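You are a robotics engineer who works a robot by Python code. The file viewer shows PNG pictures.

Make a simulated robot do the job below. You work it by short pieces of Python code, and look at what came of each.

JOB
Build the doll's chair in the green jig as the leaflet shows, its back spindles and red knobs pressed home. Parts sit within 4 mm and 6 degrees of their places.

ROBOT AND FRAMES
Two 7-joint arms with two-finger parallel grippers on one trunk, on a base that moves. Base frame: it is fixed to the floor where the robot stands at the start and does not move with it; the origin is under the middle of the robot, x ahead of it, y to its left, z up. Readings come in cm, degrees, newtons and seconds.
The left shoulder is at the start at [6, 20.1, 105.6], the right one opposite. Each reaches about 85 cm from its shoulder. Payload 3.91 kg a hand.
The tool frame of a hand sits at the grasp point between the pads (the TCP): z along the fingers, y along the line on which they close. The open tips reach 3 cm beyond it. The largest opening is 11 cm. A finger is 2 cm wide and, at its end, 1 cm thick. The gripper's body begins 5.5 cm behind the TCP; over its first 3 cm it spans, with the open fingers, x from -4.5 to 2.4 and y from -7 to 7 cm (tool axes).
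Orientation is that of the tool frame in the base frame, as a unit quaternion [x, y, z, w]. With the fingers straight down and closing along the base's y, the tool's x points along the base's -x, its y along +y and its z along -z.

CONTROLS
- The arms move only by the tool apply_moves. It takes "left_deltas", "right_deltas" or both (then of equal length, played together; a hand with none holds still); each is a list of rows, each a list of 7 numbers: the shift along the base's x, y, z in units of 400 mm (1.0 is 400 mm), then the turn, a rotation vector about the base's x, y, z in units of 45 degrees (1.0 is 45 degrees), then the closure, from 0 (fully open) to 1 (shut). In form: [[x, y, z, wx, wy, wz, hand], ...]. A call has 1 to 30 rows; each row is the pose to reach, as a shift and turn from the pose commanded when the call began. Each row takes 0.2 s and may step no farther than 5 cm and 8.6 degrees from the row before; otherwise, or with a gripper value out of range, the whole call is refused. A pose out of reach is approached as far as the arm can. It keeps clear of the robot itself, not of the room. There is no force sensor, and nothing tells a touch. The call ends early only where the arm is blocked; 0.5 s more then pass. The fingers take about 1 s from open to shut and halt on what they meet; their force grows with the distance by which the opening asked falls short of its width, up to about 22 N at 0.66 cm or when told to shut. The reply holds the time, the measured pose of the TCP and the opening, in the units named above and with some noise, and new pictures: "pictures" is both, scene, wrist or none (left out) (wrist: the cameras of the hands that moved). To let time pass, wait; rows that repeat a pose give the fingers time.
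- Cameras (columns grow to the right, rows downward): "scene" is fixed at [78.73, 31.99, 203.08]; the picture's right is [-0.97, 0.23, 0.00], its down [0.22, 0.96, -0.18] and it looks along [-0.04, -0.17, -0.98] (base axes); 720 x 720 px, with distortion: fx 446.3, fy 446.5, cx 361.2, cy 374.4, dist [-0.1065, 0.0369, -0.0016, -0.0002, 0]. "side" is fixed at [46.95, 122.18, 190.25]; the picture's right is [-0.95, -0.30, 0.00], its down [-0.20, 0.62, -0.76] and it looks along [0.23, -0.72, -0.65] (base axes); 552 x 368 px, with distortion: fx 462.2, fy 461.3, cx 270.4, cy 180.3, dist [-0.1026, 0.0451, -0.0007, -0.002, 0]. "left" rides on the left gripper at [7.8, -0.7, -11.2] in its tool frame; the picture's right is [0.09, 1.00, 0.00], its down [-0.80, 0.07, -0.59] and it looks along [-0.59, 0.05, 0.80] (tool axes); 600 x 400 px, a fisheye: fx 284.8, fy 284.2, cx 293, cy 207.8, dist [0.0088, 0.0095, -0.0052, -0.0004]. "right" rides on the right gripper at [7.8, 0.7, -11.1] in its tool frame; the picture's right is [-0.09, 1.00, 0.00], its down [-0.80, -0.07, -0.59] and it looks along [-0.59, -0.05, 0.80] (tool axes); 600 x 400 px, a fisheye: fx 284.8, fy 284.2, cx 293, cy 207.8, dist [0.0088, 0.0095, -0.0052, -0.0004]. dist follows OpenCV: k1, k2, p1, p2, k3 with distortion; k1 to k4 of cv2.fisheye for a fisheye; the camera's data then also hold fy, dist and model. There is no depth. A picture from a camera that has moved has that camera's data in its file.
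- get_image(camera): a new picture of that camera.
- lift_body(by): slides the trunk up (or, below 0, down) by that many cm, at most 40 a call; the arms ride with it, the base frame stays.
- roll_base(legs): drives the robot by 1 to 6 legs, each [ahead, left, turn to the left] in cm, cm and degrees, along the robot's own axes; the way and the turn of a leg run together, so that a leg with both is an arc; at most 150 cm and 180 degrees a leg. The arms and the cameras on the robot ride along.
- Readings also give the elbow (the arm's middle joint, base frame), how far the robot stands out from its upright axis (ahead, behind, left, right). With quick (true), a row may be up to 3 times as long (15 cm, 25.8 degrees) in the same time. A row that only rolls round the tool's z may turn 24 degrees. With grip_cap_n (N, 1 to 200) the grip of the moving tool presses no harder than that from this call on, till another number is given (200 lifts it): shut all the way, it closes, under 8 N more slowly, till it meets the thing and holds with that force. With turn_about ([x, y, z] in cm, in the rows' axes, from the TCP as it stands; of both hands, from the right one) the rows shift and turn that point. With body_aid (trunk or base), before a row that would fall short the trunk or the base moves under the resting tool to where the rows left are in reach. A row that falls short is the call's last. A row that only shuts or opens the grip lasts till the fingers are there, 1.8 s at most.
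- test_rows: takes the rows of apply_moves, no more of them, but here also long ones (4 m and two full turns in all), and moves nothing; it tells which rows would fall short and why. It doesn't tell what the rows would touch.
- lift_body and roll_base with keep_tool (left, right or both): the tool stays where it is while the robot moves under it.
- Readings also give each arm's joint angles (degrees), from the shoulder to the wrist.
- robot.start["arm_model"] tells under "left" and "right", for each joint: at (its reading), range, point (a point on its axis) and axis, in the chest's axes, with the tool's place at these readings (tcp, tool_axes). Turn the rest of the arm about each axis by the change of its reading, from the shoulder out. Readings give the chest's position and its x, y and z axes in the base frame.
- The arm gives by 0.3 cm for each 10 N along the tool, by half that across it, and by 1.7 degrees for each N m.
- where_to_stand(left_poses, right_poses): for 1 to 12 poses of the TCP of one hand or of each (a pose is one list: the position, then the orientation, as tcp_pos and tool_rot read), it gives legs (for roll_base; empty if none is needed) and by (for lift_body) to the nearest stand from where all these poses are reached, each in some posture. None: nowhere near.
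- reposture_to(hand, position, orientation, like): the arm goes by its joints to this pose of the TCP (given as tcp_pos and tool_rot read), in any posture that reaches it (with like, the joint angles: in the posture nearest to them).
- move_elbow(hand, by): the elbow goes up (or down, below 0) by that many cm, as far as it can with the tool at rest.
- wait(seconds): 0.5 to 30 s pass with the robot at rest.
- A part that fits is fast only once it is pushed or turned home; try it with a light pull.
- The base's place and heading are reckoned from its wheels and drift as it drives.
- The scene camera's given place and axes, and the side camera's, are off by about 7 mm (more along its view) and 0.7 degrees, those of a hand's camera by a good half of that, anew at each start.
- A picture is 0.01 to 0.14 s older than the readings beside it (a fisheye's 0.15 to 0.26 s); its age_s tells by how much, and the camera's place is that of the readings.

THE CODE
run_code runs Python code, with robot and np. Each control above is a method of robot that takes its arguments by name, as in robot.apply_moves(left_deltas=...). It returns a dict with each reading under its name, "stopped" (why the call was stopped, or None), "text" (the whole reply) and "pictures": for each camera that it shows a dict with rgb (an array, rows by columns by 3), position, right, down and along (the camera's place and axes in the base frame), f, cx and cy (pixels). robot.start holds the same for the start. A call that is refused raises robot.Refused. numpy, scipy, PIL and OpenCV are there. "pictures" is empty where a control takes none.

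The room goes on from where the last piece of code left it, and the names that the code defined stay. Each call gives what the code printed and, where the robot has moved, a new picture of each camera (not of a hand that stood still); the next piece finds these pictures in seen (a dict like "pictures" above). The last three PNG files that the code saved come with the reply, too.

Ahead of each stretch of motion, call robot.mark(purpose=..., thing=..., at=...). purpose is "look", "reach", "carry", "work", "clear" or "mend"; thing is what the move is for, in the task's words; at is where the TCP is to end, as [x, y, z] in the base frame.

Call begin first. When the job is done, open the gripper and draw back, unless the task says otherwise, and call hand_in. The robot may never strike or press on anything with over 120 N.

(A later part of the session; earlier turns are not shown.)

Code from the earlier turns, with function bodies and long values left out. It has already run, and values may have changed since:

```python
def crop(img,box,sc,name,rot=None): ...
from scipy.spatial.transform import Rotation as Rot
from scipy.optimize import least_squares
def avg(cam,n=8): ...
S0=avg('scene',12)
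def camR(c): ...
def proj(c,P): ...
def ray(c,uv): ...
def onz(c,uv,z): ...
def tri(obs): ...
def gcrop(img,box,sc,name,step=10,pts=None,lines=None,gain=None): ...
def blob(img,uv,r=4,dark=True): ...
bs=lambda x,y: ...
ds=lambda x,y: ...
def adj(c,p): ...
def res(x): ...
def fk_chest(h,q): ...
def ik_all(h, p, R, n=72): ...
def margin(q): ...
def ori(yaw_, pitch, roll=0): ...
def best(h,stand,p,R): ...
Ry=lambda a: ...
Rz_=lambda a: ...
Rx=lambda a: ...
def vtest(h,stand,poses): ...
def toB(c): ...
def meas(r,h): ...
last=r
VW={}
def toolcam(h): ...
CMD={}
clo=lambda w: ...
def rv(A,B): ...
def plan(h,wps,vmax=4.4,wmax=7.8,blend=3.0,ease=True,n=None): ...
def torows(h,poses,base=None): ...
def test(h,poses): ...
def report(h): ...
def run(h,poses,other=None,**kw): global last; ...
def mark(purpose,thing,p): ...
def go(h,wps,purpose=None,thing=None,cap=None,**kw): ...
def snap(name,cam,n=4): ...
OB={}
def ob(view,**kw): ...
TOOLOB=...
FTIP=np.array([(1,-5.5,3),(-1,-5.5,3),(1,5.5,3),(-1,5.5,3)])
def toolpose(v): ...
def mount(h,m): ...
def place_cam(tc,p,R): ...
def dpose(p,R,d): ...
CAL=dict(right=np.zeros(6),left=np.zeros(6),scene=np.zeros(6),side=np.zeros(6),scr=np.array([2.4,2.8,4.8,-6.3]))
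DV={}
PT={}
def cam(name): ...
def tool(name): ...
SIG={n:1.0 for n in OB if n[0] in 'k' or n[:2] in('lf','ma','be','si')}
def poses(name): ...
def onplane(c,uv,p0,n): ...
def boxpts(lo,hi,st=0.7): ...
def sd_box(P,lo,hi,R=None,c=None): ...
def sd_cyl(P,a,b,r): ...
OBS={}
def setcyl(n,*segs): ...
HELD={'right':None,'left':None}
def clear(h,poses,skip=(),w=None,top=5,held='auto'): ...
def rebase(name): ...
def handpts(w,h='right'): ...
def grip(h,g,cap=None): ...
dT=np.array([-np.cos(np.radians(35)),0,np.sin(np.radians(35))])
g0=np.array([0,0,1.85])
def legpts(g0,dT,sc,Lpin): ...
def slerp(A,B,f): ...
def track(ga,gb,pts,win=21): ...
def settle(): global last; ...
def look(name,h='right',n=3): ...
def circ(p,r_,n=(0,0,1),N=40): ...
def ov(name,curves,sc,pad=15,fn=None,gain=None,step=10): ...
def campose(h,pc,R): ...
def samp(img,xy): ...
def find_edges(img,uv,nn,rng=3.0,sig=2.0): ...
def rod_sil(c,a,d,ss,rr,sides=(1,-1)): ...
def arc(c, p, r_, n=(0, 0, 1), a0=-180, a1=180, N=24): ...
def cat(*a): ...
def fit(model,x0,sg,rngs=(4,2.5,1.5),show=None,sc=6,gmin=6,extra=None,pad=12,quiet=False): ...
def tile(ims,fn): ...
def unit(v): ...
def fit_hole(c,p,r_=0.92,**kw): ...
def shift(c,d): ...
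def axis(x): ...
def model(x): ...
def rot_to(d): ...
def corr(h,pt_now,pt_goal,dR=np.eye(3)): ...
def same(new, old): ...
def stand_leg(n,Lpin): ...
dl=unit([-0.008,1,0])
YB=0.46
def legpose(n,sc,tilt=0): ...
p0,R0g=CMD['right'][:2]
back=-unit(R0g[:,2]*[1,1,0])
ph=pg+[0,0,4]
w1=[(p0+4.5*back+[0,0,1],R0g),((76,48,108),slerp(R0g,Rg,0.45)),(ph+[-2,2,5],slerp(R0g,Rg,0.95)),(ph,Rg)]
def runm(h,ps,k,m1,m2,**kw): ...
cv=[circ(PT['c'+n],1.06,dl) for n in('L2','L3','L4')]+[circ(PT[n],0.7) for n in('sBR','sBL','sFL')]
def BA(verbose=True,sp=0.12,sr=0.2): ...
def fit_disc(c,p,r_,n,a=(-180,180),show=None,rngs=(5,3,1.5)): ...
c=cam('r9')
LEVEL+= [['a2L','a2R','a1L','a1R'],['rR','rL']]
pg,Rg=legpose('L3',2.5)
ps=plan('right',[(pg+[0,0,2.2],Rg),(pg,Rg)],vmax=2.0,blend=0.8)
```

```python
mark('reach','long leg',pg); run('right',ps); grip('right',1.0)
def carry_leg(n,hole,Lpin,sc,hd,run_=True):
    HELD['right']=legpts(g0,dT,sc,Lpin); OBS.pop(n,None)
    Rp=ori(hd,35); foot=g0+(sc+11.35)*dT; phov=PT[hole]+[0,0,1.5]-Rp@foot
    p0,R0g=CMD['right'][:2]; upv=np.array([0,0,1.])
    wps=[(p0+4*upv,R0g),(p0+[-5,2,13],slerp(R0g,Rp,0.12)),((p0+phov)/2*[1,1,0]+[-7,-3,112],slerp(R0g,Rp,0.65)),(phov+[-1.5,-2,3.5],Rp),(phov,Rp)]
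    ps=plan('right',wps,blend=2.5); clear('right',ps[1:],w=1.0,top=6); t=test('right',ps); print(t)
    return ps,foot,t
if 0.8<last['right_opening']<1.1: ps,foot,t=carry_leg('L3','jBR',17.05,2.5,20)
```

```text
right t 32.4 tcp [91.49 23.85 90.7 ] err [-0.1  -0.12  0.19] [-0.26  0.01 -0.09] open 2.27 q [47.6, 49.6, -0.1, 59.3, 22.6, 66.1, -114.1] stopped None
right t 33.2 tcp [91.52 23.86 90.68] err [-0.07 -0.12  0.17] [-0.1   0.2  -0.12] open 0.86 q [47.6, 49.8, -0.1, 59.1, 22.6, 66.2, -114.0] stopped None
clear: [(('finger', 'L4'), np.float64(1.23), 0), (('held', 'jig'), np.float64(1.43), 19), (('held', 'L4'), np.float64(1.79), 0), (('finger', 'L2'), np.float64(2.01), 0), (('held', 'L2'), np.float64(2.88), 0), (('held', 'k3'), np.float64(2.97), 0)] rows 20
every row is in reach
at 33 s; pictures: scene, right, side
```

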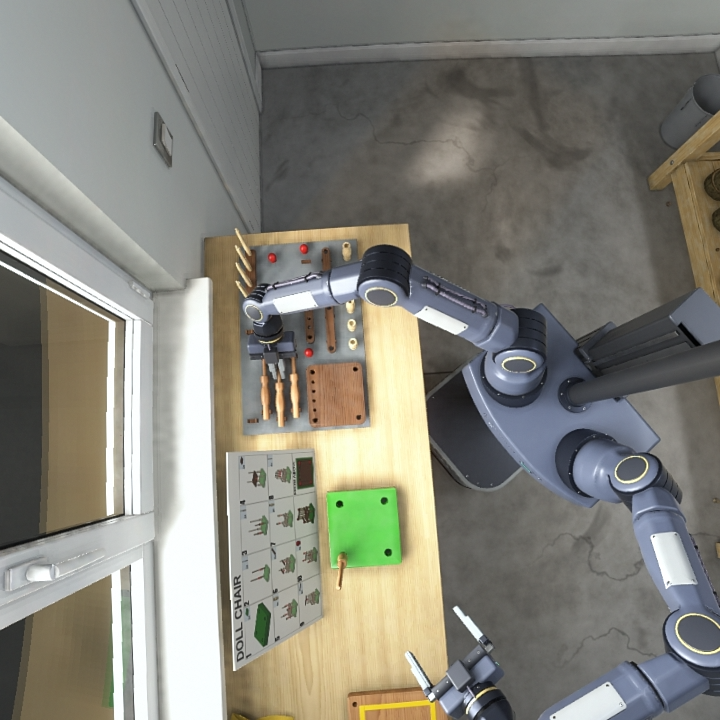

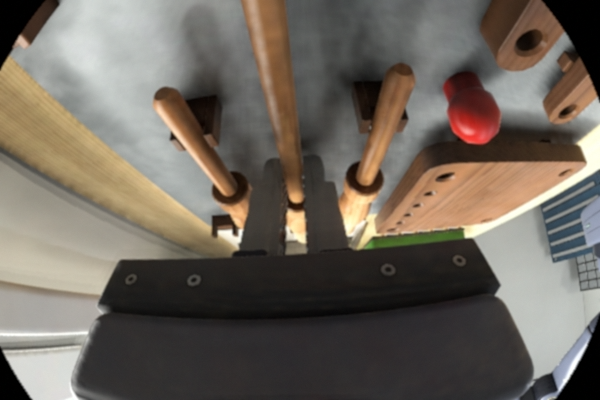

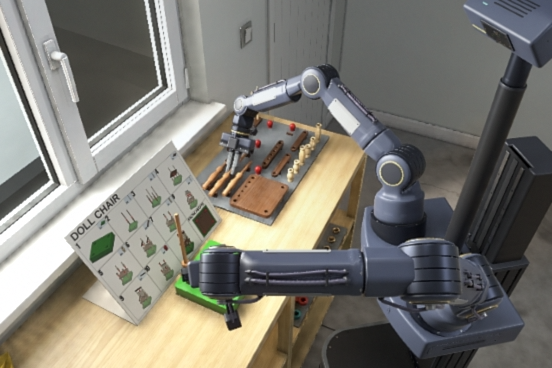

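```python
snap('r10','right',3)
mark('carry','long leg',ps[-1][0]); run('right',ps)
def pnp_holes(name,holes,prior=None):
    """refine a view's pose from the jig holes it sees"""
    c=cam(name); obs={n:fit_hole(c,PT[n],0.88,rngs=(2.5,1.5,1.5))[0] for n in holes}
    return obs
def fit_leg(lv,rv_,hole,Lpin,foot,sc,show='a.png',pin0=None):
    cl=same(lv,'l3'); cr=cam(rv_); H=PT[hole]; p,R=tool(rv_); ft=p+R@foot; d0=-R@dT
    top=11.35+Lpin-1; s0=11.35+sc+2.6
    def model(x):
        f=x[:3]; d=axis(x[3:5]); c2=shift(cr,[x[8],x[9],0]); col=f+11.35*d; c1=shift(cl,x[10:13])
        return [(c1,cat(rod_sil(c1,f,d,np.linspace(1,3,8),x[5]),rod_sil(c1,f,d,np.linspace(s0,min(top,27),14),x[6]),arc(c1,col,x[7],d,-100,100,12),arc(c1,H,0.88,(0,0,1),-120,120,14))),
                (c2,cat(rod_sil(c2,f,d,np.linspace(s0-.5,min(top,24),14),x[6]),arc(c2,col,x[7],d,-25,25,5),arc(c2,H,0.88,(0,0,1),-85,0,10),arc(c2,f+0.3*d,x[5],d,-70,0,6)))]
    x=fit(model,[*ft,np.degrees(d0[0]),np.degrees(d0[1]),0.71,0.49,1.06,0,0,0,0,0],[.5,.5,.4,2,2,.02,.02,.03,.2,.2,.05,.05,.02],show=show,sc=7)
    print('foot-hole',x[:3]-H,'tilt',x[3:5],'predicted',ft-H); return x
look('r11'); snap('l6','left',3)
x=fit_leg('l6','r11','jBR',17.05,foot,2.5)
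```

```text
right t 38.5 tcp [ 76.48  57.89 106.77] err [ 0.12 -0.07  0.43] [0.14 0.   0.05] open 0.86 q [-9.9, 31.1, 7.9, 110.1, -110.1, 43.4, -65.4] stopped None
r11 read-cmd [ 0.13 -0.08  0.42] [0.14 0.   0.05] cam-cmd [0.01 0.04 0.3 ] [-0.02  0.26  0.05]
fit [78.03 58.59 91.55 -0.4  -0.17  0.78  0.46  1.06 -0.12 -0.01 -0.02 -0.03  0.01] sd [0.04 0.04 0.05 0.12 0.08 0.02 0.   0.02 0.02 0.04 0.04 0.04 0.02] [(69, 0.41), (48, 0.18)]
foot-hole [0.26 0.11 1.62] tilt [-0.4  -0.17] predicted [ 0.04 -0.    1.86]
at 39 s; pictures: scene, right, side, a.png
```

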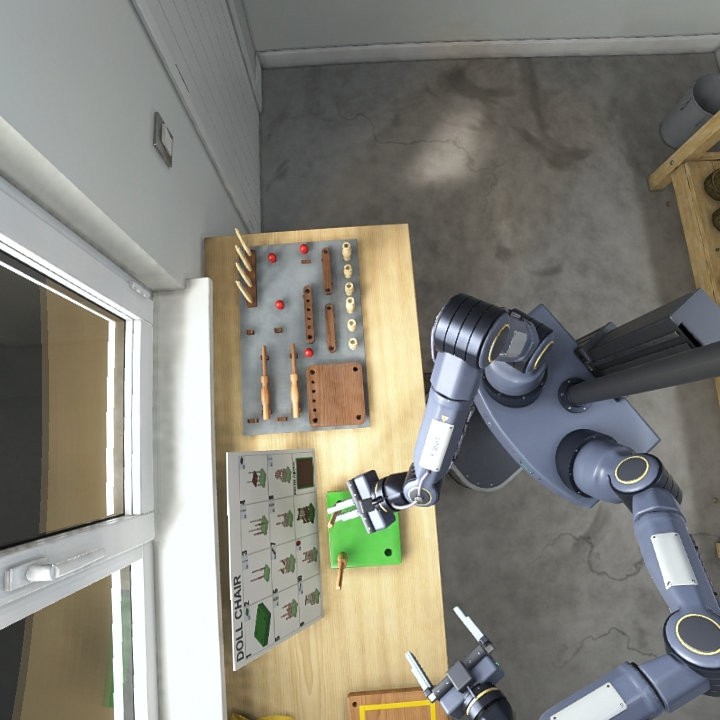

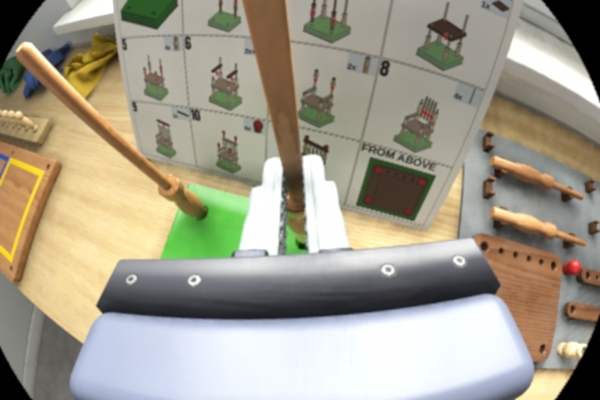

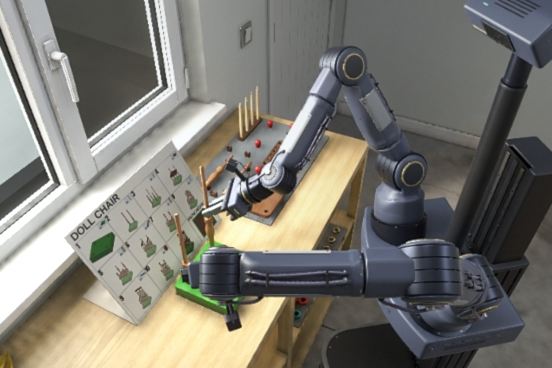

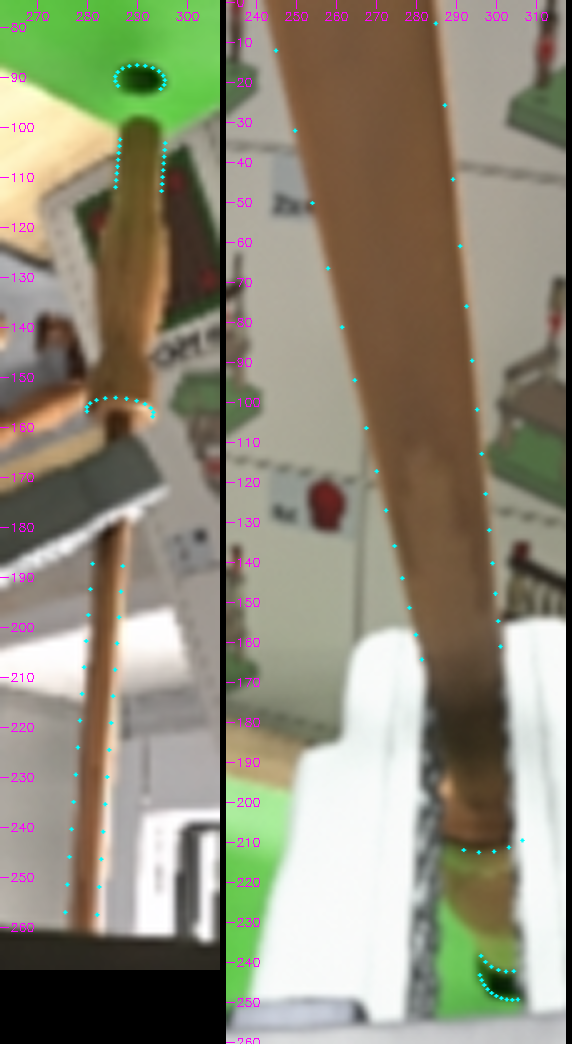

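```python
H=PT['jBR']; f=x[:3]
cv=[circ(H,0.88),circ(f+[0,0,.3],0.73),circ(f+[0,0,2.5],0.73),circ(f*[0,0,1]+H*[1,1,0]+[0,0,.3],0.73)]
tile([ov('l6',cv[:3],18,pad=8,step=5),gcrop(VW['l6']['rgb'],(277,79,304,120),18,None,step=5),gcrop(VW['r11']['rgb'],(282,220,312,256),18,None,step=5,lines=[proj(cam('r11'),q) for q in(cv[0],cv[3])])],'a.png')
```

```text
at 39 s; pictures: a.png
```

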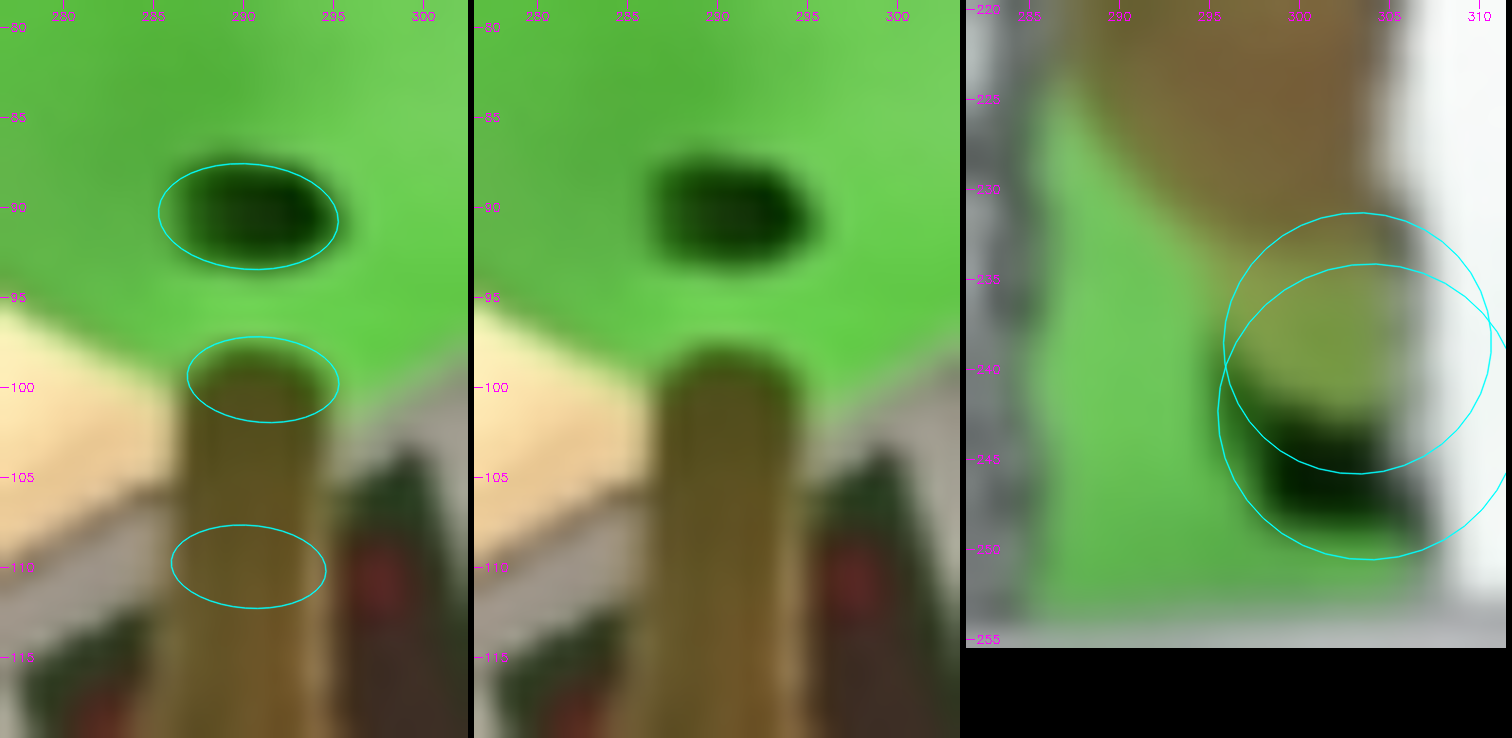

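```python
def insert_leg(hole,off,tilt,thing,depth=2.9):
    H=PT[hole]; f=H+np.array(off); dR=rot_to(axis(tilt))
    a1=corr('right',f,H+[0,0,0.5],dR); a2=corr('right',f,H+[0,0,-depth],dR)
    ps=plan('right',[a1,a2],vmax=1.0,blend=0.3); mark('carry',thing,a2[0]); run('right',ps)
def check_leg(name,hole,Lpin,fn='a.png',depth=2.9):
    snap(name,'left',3); same(name,'l3'); H=PT[hole]; f2=H+[0,0,-depth]
    return ov(name,[circ(H,0.88),circ(f2+[0,0,11.35],1.06),circ(f2+[0,0,11.35+Lpin],0.4)],5,fn=fn,pad=25)
insert_leg('jBR',[0.14,0.07,1.7],[-0.3,-0.15],'long leg')
look('r12'); _=check_leg('l7','jBR',17.05)
```

```text
right t 40.5 tcp [ 76.24  57.7  101.85] err [-0.05 -0.23  0.1 ] [0.2  0.05 0.05] open 0.86 q [-7.9, 37.1, 7.2, 112.0, -120.3, 45.1, -54.6] stopped None
r12 read-cmd [-0.04 -0.24  0.09] [ 0.25  0.06 -0.05] cam-cmd [-0.06  0.13  0.11] [0.3  0.17 0.05]
at 41 s; pictures: scene, right, side, a.png
```

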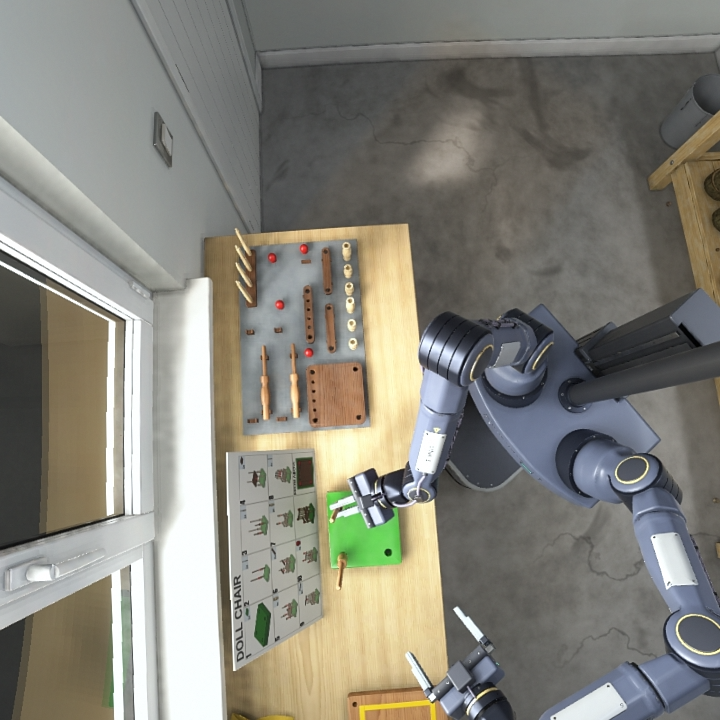

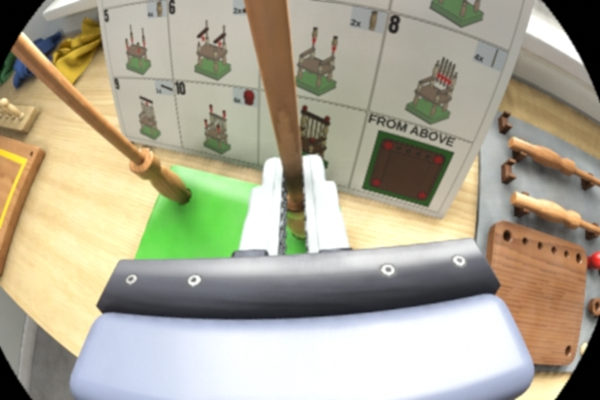

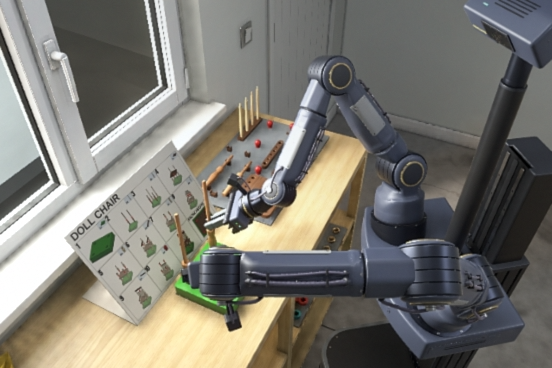

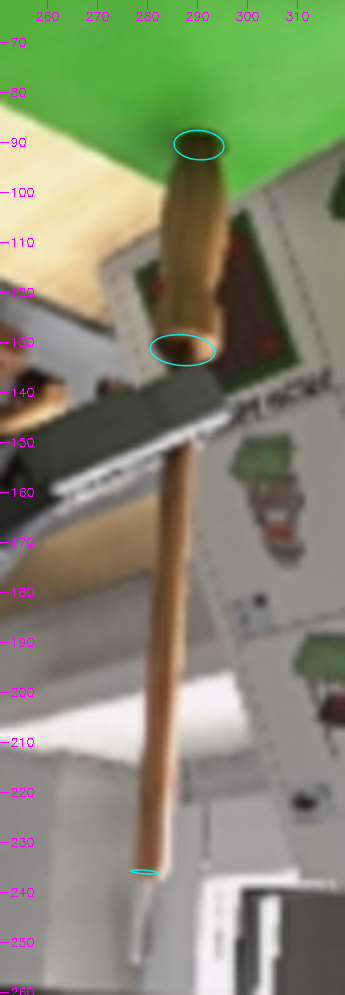

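```python
def release(thing,w):
    mark('clear',thing,CMD['right'][0]); grip('right',clo(w)); HELD['right']=None
def to_leg(n,sc,tilt=0):
    pg,Rg=legpose(n,sc,tilt); p0,R0g=CMD['right'][:2]; back=-unit(R0g[:,2]*[1,1,0]); ph=pg+[0,0,3.5]
    w1=[(p0+4.5*back+[0,0,1],R0g),((p0+4.5*back+ph)/2*[1,1,0]+[-7,0,107],slerp(R0g,Rg,0.45)),(ph+[-2,2,5],slerp(R0g,Rg,0.95)),(ph,Rg)]
    ps=plan('right',w1,blend=2.5); clear('right',ps,top=7); t=test('right',ps); print(t); return ps,t
release('long leg',2.3); stand_leg('jBR',17.05)
print(onz(cam('r9'),[(350,64),(387,64),(195,81),(225,76)],89.2))
ps,t=to_leg('L2',2.3)
```

```text
right t 41.8 tcp [ 76.35  57.78 101.88] err [ 0.06 -0.15  0.13] [ 0.23  0.11 -0.06] open 2.3 q [-7.9, 37.1, 7.2, 112.0, -120.2, 45.0, -54.7] stopped None
[[88.78 20.81 89.2 ]
 [87.01 20.79 89.2 ]
 [96.06 20.94 89.2 ]
 [94.56 20.94 89.2 ]]
clear: [(('finger', 'legjBR'), np.float64(0.59), 0), (('finger', 'L2'), np.float64(1.73), 19), (('cam', 'p4'), np.float64(1.82), 19), (('brk', 'p4'), np.float64(2.89), 19), (('wrist', 'p4'), np.float64(4.09), 19), (('finger', 'mat'), np.float64(4.28), 19), (('finger', 'bench'), np.float64(4.68), 19)] rows 20
every row is in reach
at 42 s; pictures: scene, right, side
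```

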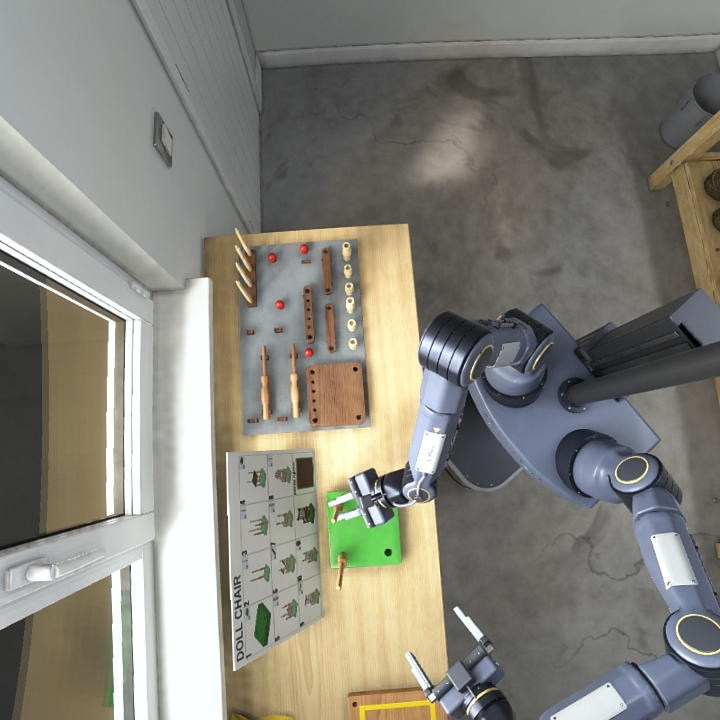

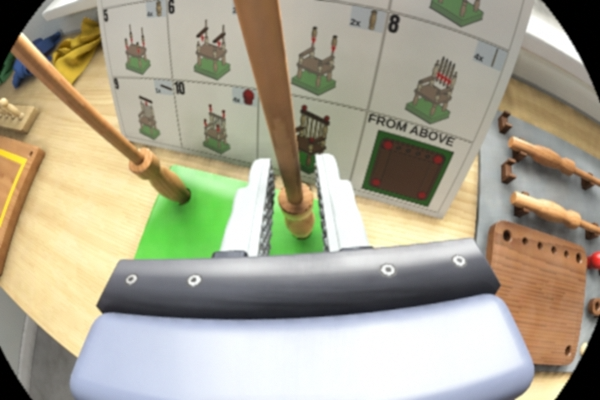

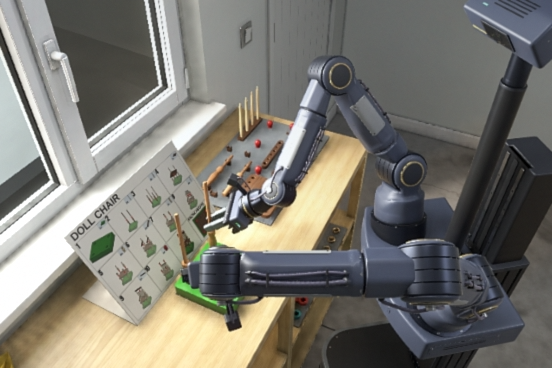

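```python
ps,t=to_leg('L2',2.3,12)
mark('reach','short leg',ps[-1][0]); run('right',ps)
c=look('r13')
for n in('L2','L4'):
    uv,q,r_=fit_disc(c,PT['c'+n],1.04,dl,(-135,135)); print(n,uv,q-PT['c'+n],r_); OB['c'+n]['r13']=uv
cv=[circ(PT['c'+n],1.06,dl) for n in('L2','L4')]+[circ(PT[n],0.7) for n in('sBR','sBL','sFL','sFR','a2L','rL')]
_=ov('r13',cv,3,fn='a.png',pad=40)
```

```text
clear: [(('finger', 'legjBR'), np.float64(0.59), 0), (('finger', 'L2'), np.float64(1.43), 18), (('cam', 'p4'), np.float64(2.92), 18), (('finger', 'mat'), np.float64(3.86), 18), (('brk', 'p4'), np.float64(4.26), 18), (('finger', 'bench'), np.float64(4.26), 18), (('cam', 'legjBR'), np.float64(4.7), 0)] rows 19
every row is in reach
right t 47.2 tcp [94.99 22.31 93.95] err [ 0.07  0.   -0.03] [ 0.09  0.15 -0.04] open 2.3 q [55.8, 47.5, 15.3, 58.3, 14.0, 59.2, -115.9] stopped None
r13 read-cmd [ 0.08  0.   -0.02] [ 0.09  0.15 -0.04] cam-cmd [-0.03  0.29  0.  ] [ 0.15  0.04 -0.17]
L2 [305.22 142.93] [ 0.04  0.   -0.21] 1.031656447735091
L4 [420.42 158.4 ] [-0.05 -0.   -0.19] 1.0447781027843037
at 48 s; pictures: scene, right, side, a.png
```

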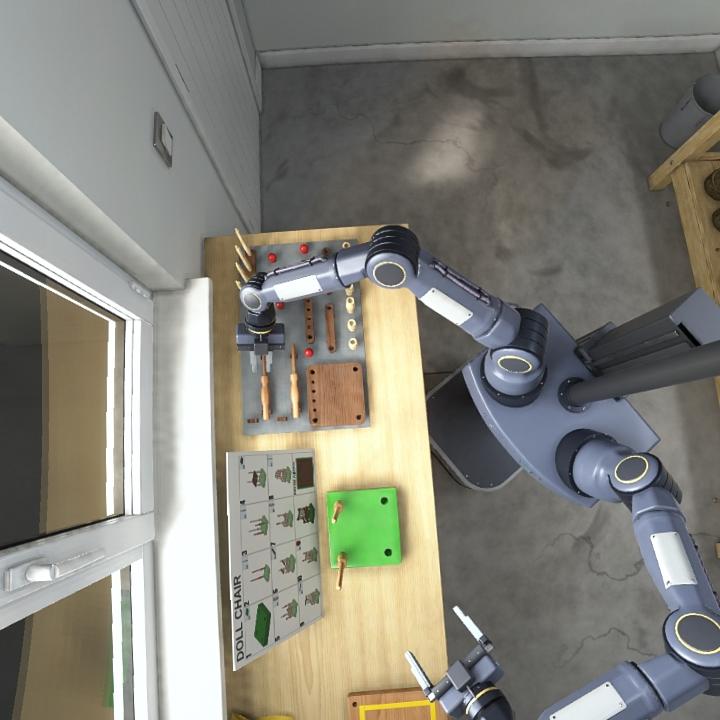

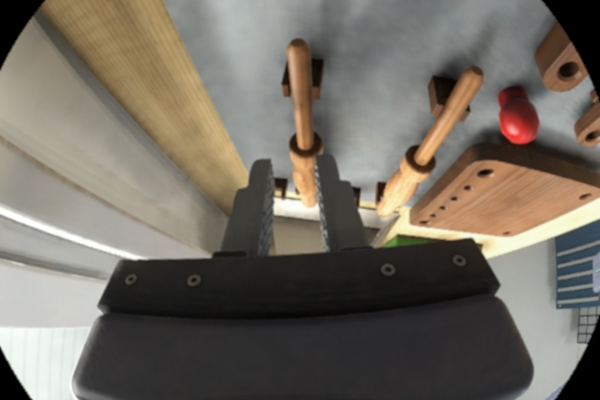

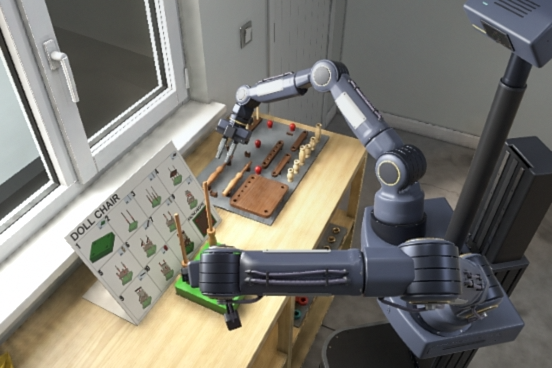

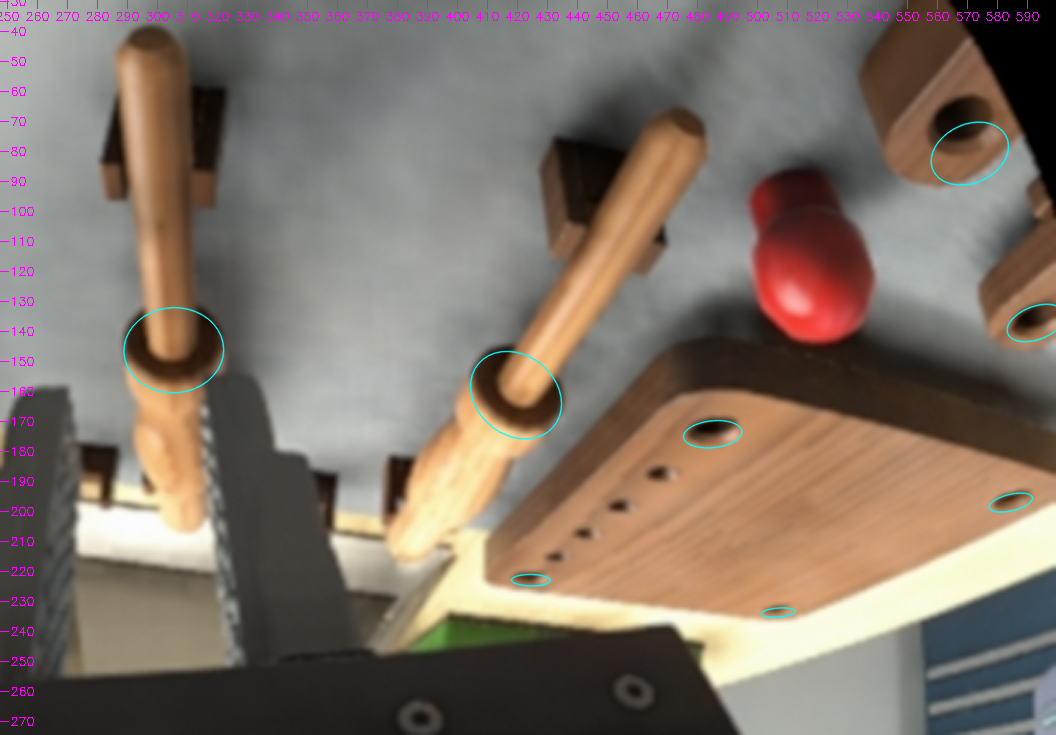

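```python
ob('r13',sBR=(485.2,173),sBL=(424.4,222),sFL=(507.2,233),sFR=(584.6,196),rL=(568.5,70.5))
BA(False); print({n:PT[n] for n in('cL2','cL4','sBR','sFR','rL')},DV['r13'])
rebase('r13'); pg,Rg=legpose('L2',2.3,12); print(pg-CMD['right'][0])
ps=plan('right',[(pg+[-0.35,0,1.8],Rg),(pg,Rg)],vmax=2.0,blend=0.8); clear('right',ps)
mark('reach','short leg',pg); run('right',ps); grip('right',1.0)
if 0.8<last['right_opening']<1.1: ps,foot,t=carry_leg('L2','jFL',8.0,2.3,40)
```

```text
{'cL2': array([95.22, 25.66, 88.94]), 'cL4': array([87.73, 25.58, 88.94]), 'sBR': array([82.9 , 25.33, 89.22]), 'sFR': array([71.94, 25.23, 89.21]), 'rL': array([83.27, 15.92, 88.5 ])} [-0.03  0.06  0.09 -0.02 -0.08  0.03]
[ 0.01 -0.23 -3.64]
clear: [(('finger', 'mat'), np.float64(0.31), 2), (('finger', 'L2'), np.float64(0.53), 1), (('finger', 'bench'), np.float64(0.71), 2), (('cam', 'p4'), np.float64(2.9), 2), (('body', 'L4'), np.float64(3.0), 2)] rows 3
right t 48.7 tcp [94.98 21.93 90.25] err [ 0.05 -0.36 -0.17] [ 0.09  0.15 -0.04] open 2.3 q [56.9, 51.5, 15.5, 57.4, 14.0, 57.0, -118.3] stopped None
right t 49.5 tcp [95.01 21.91 90.29] err [ 0.08 -0.38 -0.13] [ 0.    0.22 -0.03] open 0.91 q [56.8, 51.5, 15.4, 57.2, 13.9, 57.2, -118.2] stopped None
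clear: [(('held', 'jig'), np.float64(1.47), 19), (('cam', 'p4'), np.float64(3.38), 0), (('finger', 'mat'), np.float64(3.49), 0), (('finger', 'bench'), np.float64(3.89), 0), (('held', 'mat'), np.float64(3.99), 0), (('held', 'bench'), np.float64(4.39), 0)] rows 20
every row is in reach
at 50 s; pictures: scene, right, side
```

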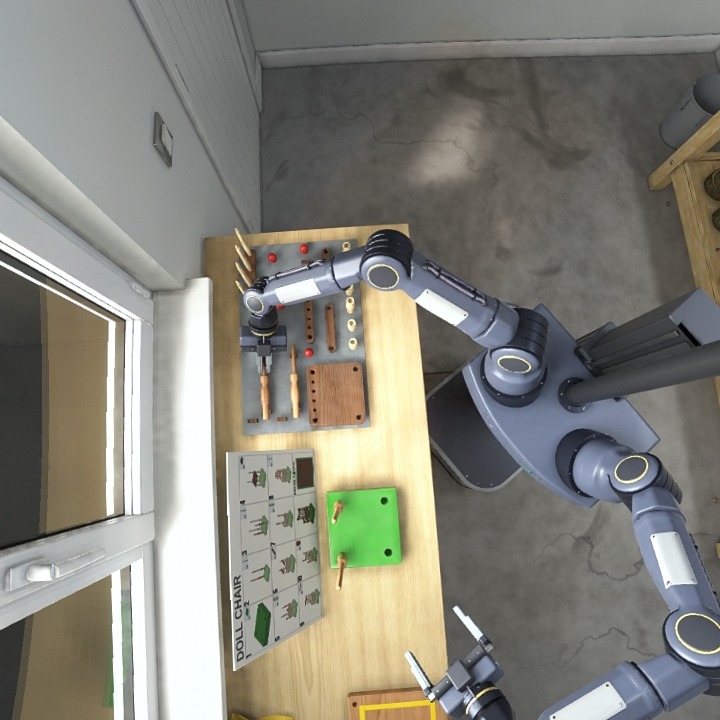

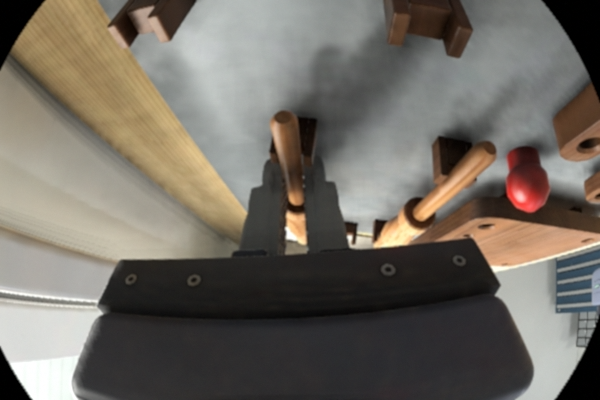

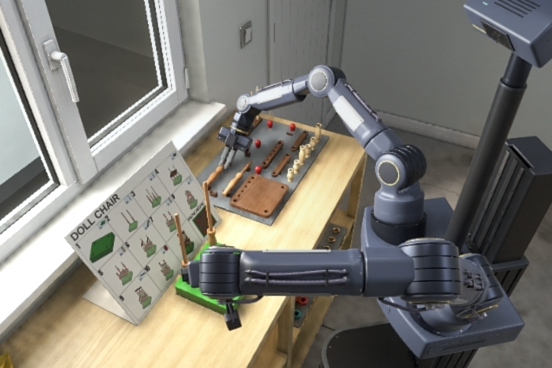

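```python
def left_obs():
    p,R=CMD['left'][:2]; p=p.copy(); R=R.copy()
    OBS['lefthand']=lambda P:np.min([sd_box(P,(-1,5.4,-6),(1,7,3),R,p),sd_box(P,(-1,-7,-6),(1,-5.4,3),R,p),sd_box(P,(-4.6,-7,-12),(2.5,7,-5.5),R,p),sd_box(P,(-4.5,-4.5,-25),(11,4.5,-9.5),R,p)],0)
left_obs(); clear('right',ps,w=1,top=1,skip=[n for n in OBS if n!='lefthand'])
snap('r14','right',3)
mark('carry','short leg',ps[-1][0]); run('right',ps)
look('r15'); snap('l8','left',3)
x=fit_leg('l8','r15','jFL',8.0,foot,2.3)
def zoom_leg(lv,rv_,hole,x,fn='b.png'):
    H=PT[hole]; f=x[:3]; fa=f*[0,0,1]+H*[1,1,0]
    cv=[circ(H,0.88),circ(fa+[0,0,.3],0.73),circ(fa+[0,0,2.5],0.73)]
    tile([ov(lv,cv,16,pad=8,step=5),ov(rv_,cv[:2],16,pad=8,step=5)],fn)
zoom_leg('l8','r15','jFL',x)
```

```text
clear: [(('body', 'lefthand'), np.float64(6.0), 19)] rows 21
right t 54.8 tcp [ 65.81  69.37 105.94] err [ 0.27 -0.36 -0.19] [ 0.52  0.02 -0.18] open 0.91 q [-5.6, 42.7, 32.4, 108.2, -116.5, 51.5, -72.6] stopped None
r15 read-cmd [ 0.28 -0.37 -0.2 ] [ 0.52  0.02 -0.18] cam-cmd [ 0.23 -0.19 -0.17] [ 0.21  0.1  -0.17]
fit [66.88 70.52 91.14  0.3  -0.08  0.71  0.48  1.11 -0.06 -0.01 -0.01 -0.03 -0.  ] sd [0.03 0.05 0.07 0.1  0.14 0.01 0.01 0.02 0.02 0.04 0.02 0.03 0.02] [(69, 0.25), (49, 0.21)]
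foot-hole [ 0.17 -0.18  1.23] tilt [ 0.3  -0.08] predicted [ 0.24 -0.19  1.32]
at 55 s; pictures: scene, right, side, a.png, b.png
```

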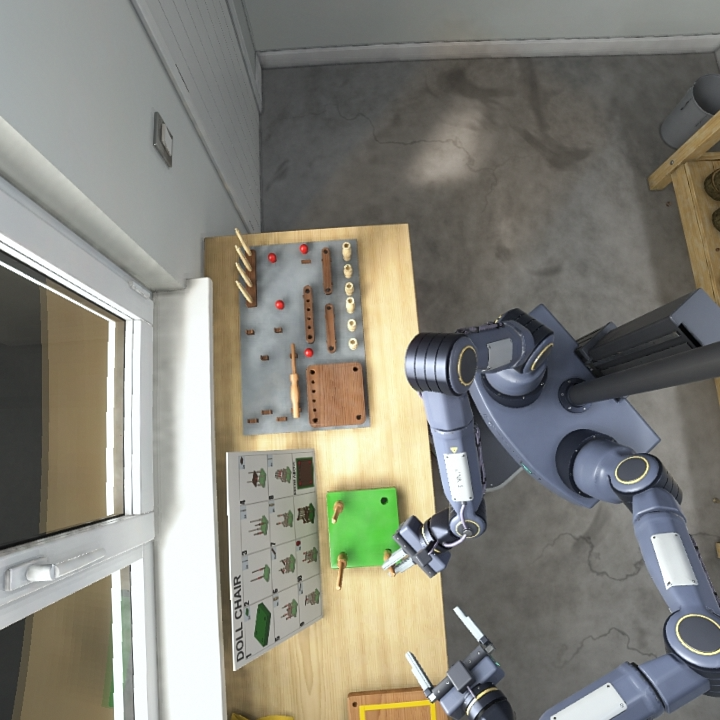

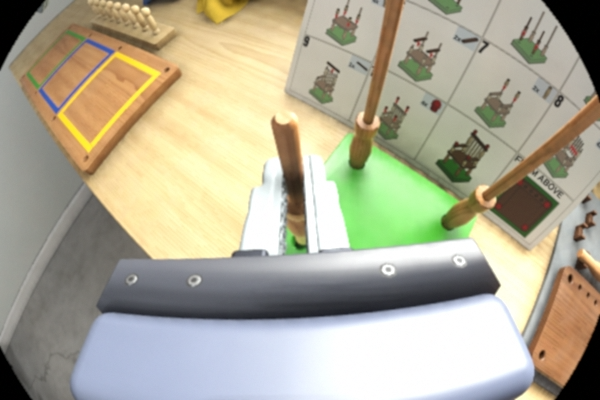

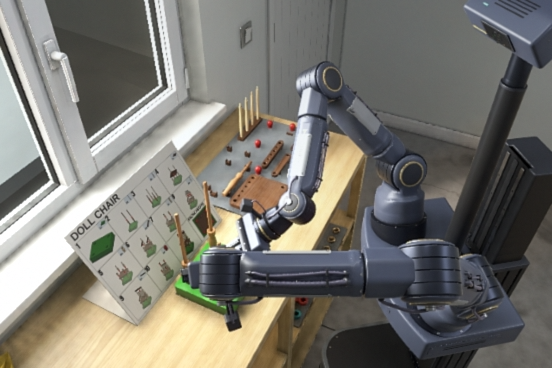

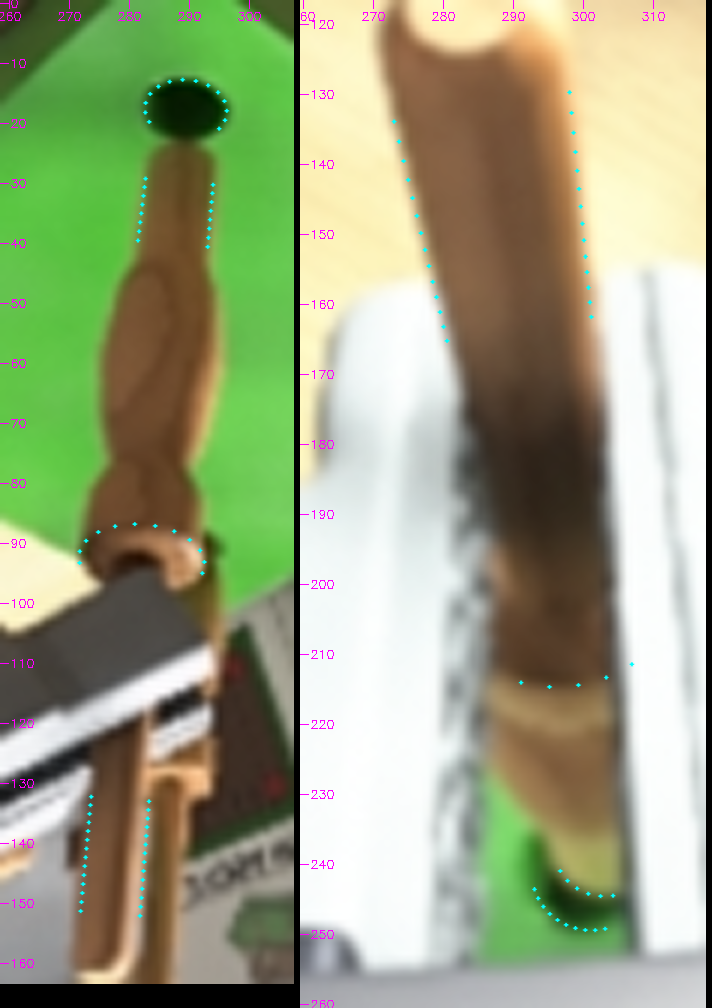

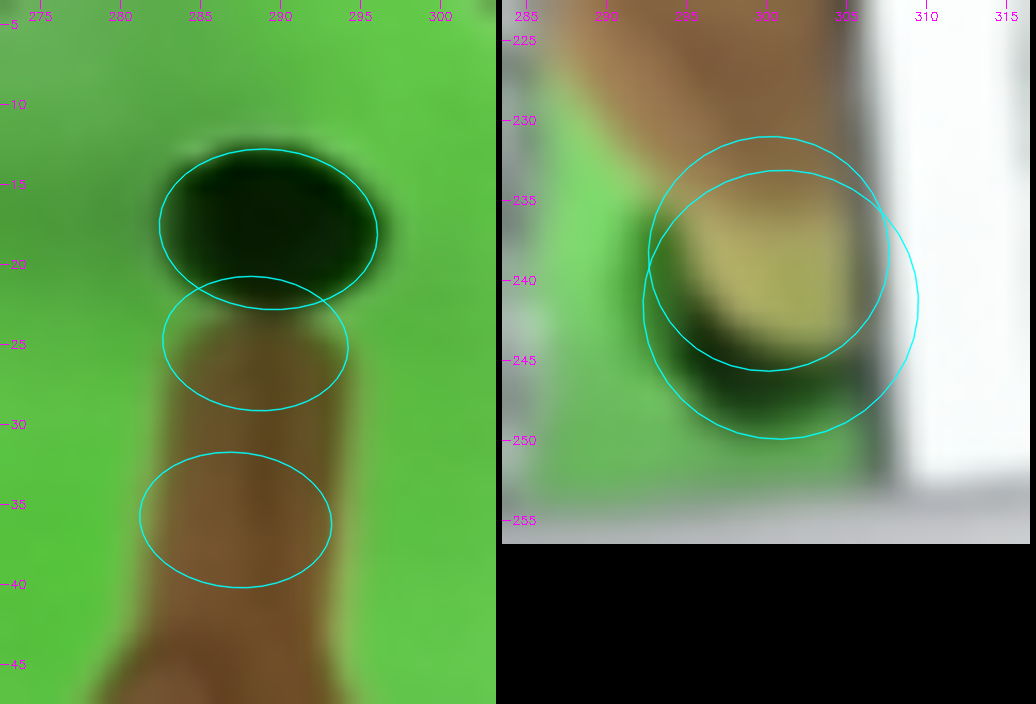

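```python
insert_leg('jFL',[0.2,-0.19,1.3],[0.2,-0.1],'short leg')
look('r16'); _=check_leg('l9','jFL',8.0)
```

```text
right t 56.8 tcp [ 65.46  69.9  101.89] err [ 0.17 -0.05 -0.03] [ 0.17 -0.15 -0.07] open 0.91 q [-6.0, 48.2, 30.0, 109.1, -123.8, 53.7, -66.2] stopped None
r16 read-cmd [ 0.17 -0.05  0.01] [ 0.11 -0.01 -0.09] cam-cmd [ 0.09 -0.11  0.  ] [ 0.04 -0.   -0.09]
at 57 s; pictures: scene, right, side, a.png
```

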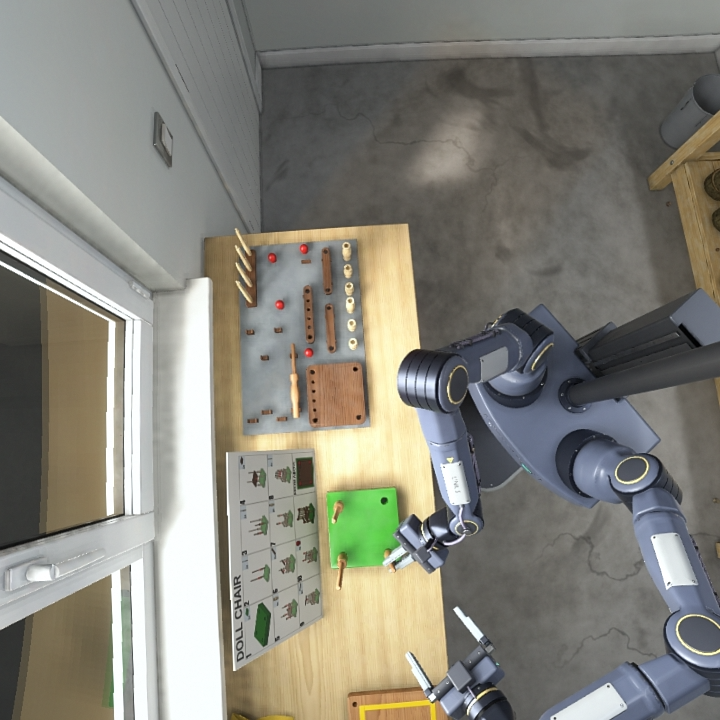

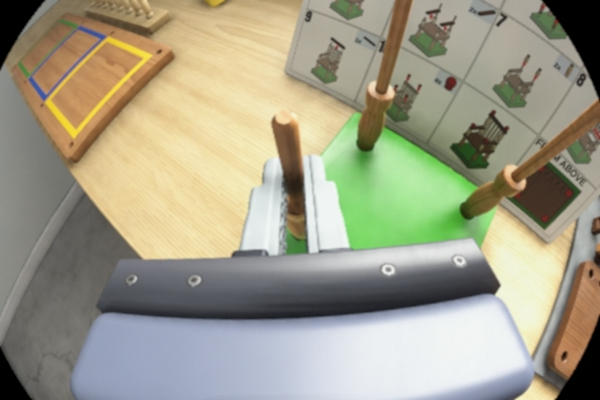

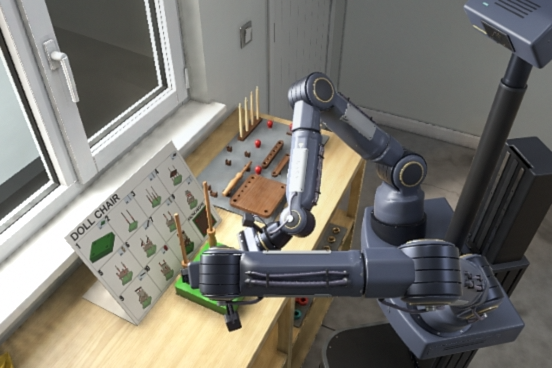

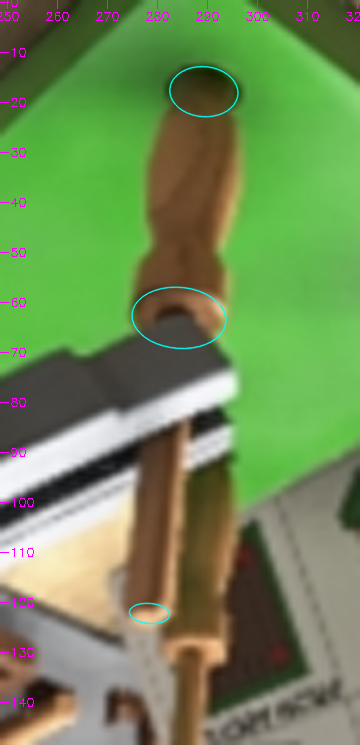

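```python
release('short leg',2.3); stand_leg('jFL',8.0)
ps,t=to_leg('L4',2.3,0)
```

```text
right t 58.1 tcp [ 65.51  69.7  102.  ] err [ 0.21 -0.24  0.08] [ 0.11 -0.01 -0.09] open 2.27 q [-5.9, 48.0, 30.0, 109.2, -123.6, 53.5, -66.4] stopped None
clear: [(('finger', 'legjFL'), np.float64(0.28), 0), (('finger', 'L4'), np.float64(1.69), 21), (('finger', 'seat'), np.float64(2.15), 21), (('finger', 'k4'), np.float64(2.48), 21), (('finger', 'mat'), np.float64(4.23), 21), (('finger', 'bench'), np.float64(4.63), 21), (('body', 'legjFL'), np.float64(5.3), 0)] rows 22
every row is in reach
at 58 s; pictures: scene, right, side
```

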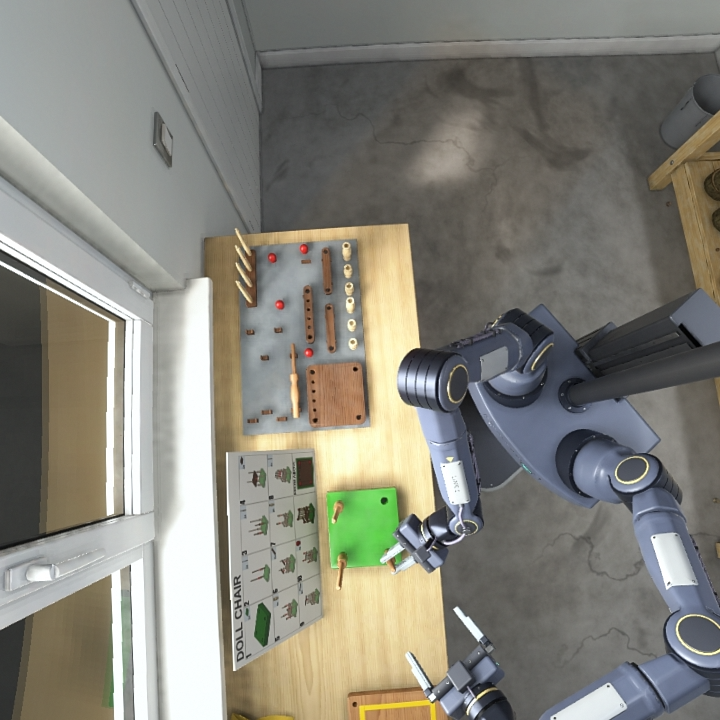

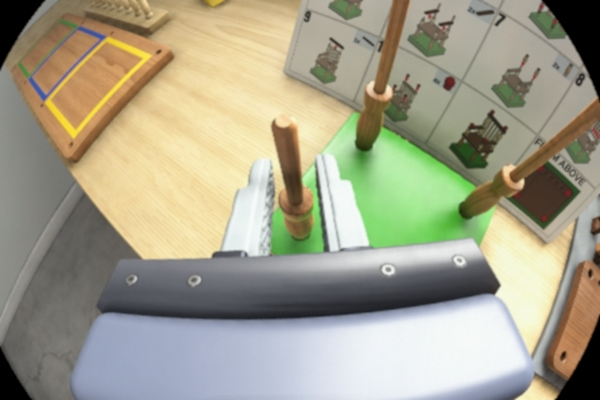

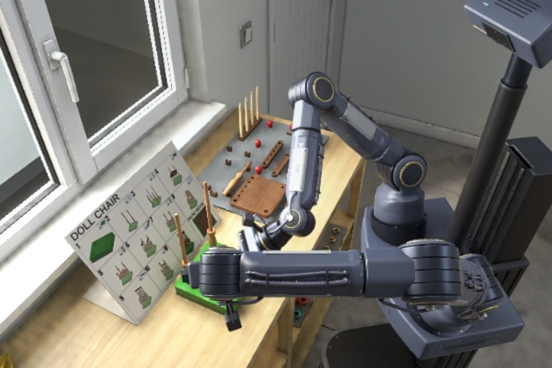

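```python
mark('reach','short leg',ps[-1][0]); run('right',ps)
c=look('r17')
uv,q,r_=fit_disc(c,PT['cL4'],1.04,dl,(-135,135)); print(uv,q-PT['cL4'],r_); OB['cL4']['r17']=uv
cv=[circ(PT['cL4'],1.06,dl)]+[circ(PT[n],0.7) for n in('sBR','sBL','sFL','sFR','a2L','rL','t6')]
_=gcrop(c['rgb'],(260,0,600,250),4,'a.png',lines=[proj(c,q) for q in cv])
```

```text
right t 63.6 tcp [87.75 21.87 94.07] err [-0.01 -0.35  0.11] [-0.42  0.05 -0.25] open 2.27 q [63.9, 42.6, 25.3, 70.2, 3.6, 62.6, -105.3] stopped None
r17 read-cmd [-0.02 -0.33  0.1 ] [-0.42  0.05 -0.25] cam-cmd [-0.08 -0.12 -0.01] [-0.22  0.13 -0.22]
[294.06 148.19] [-0.05 -0.   -0.02] 1.0141039231604512
at 64 s; pictures: scene, right, side, a.png
```

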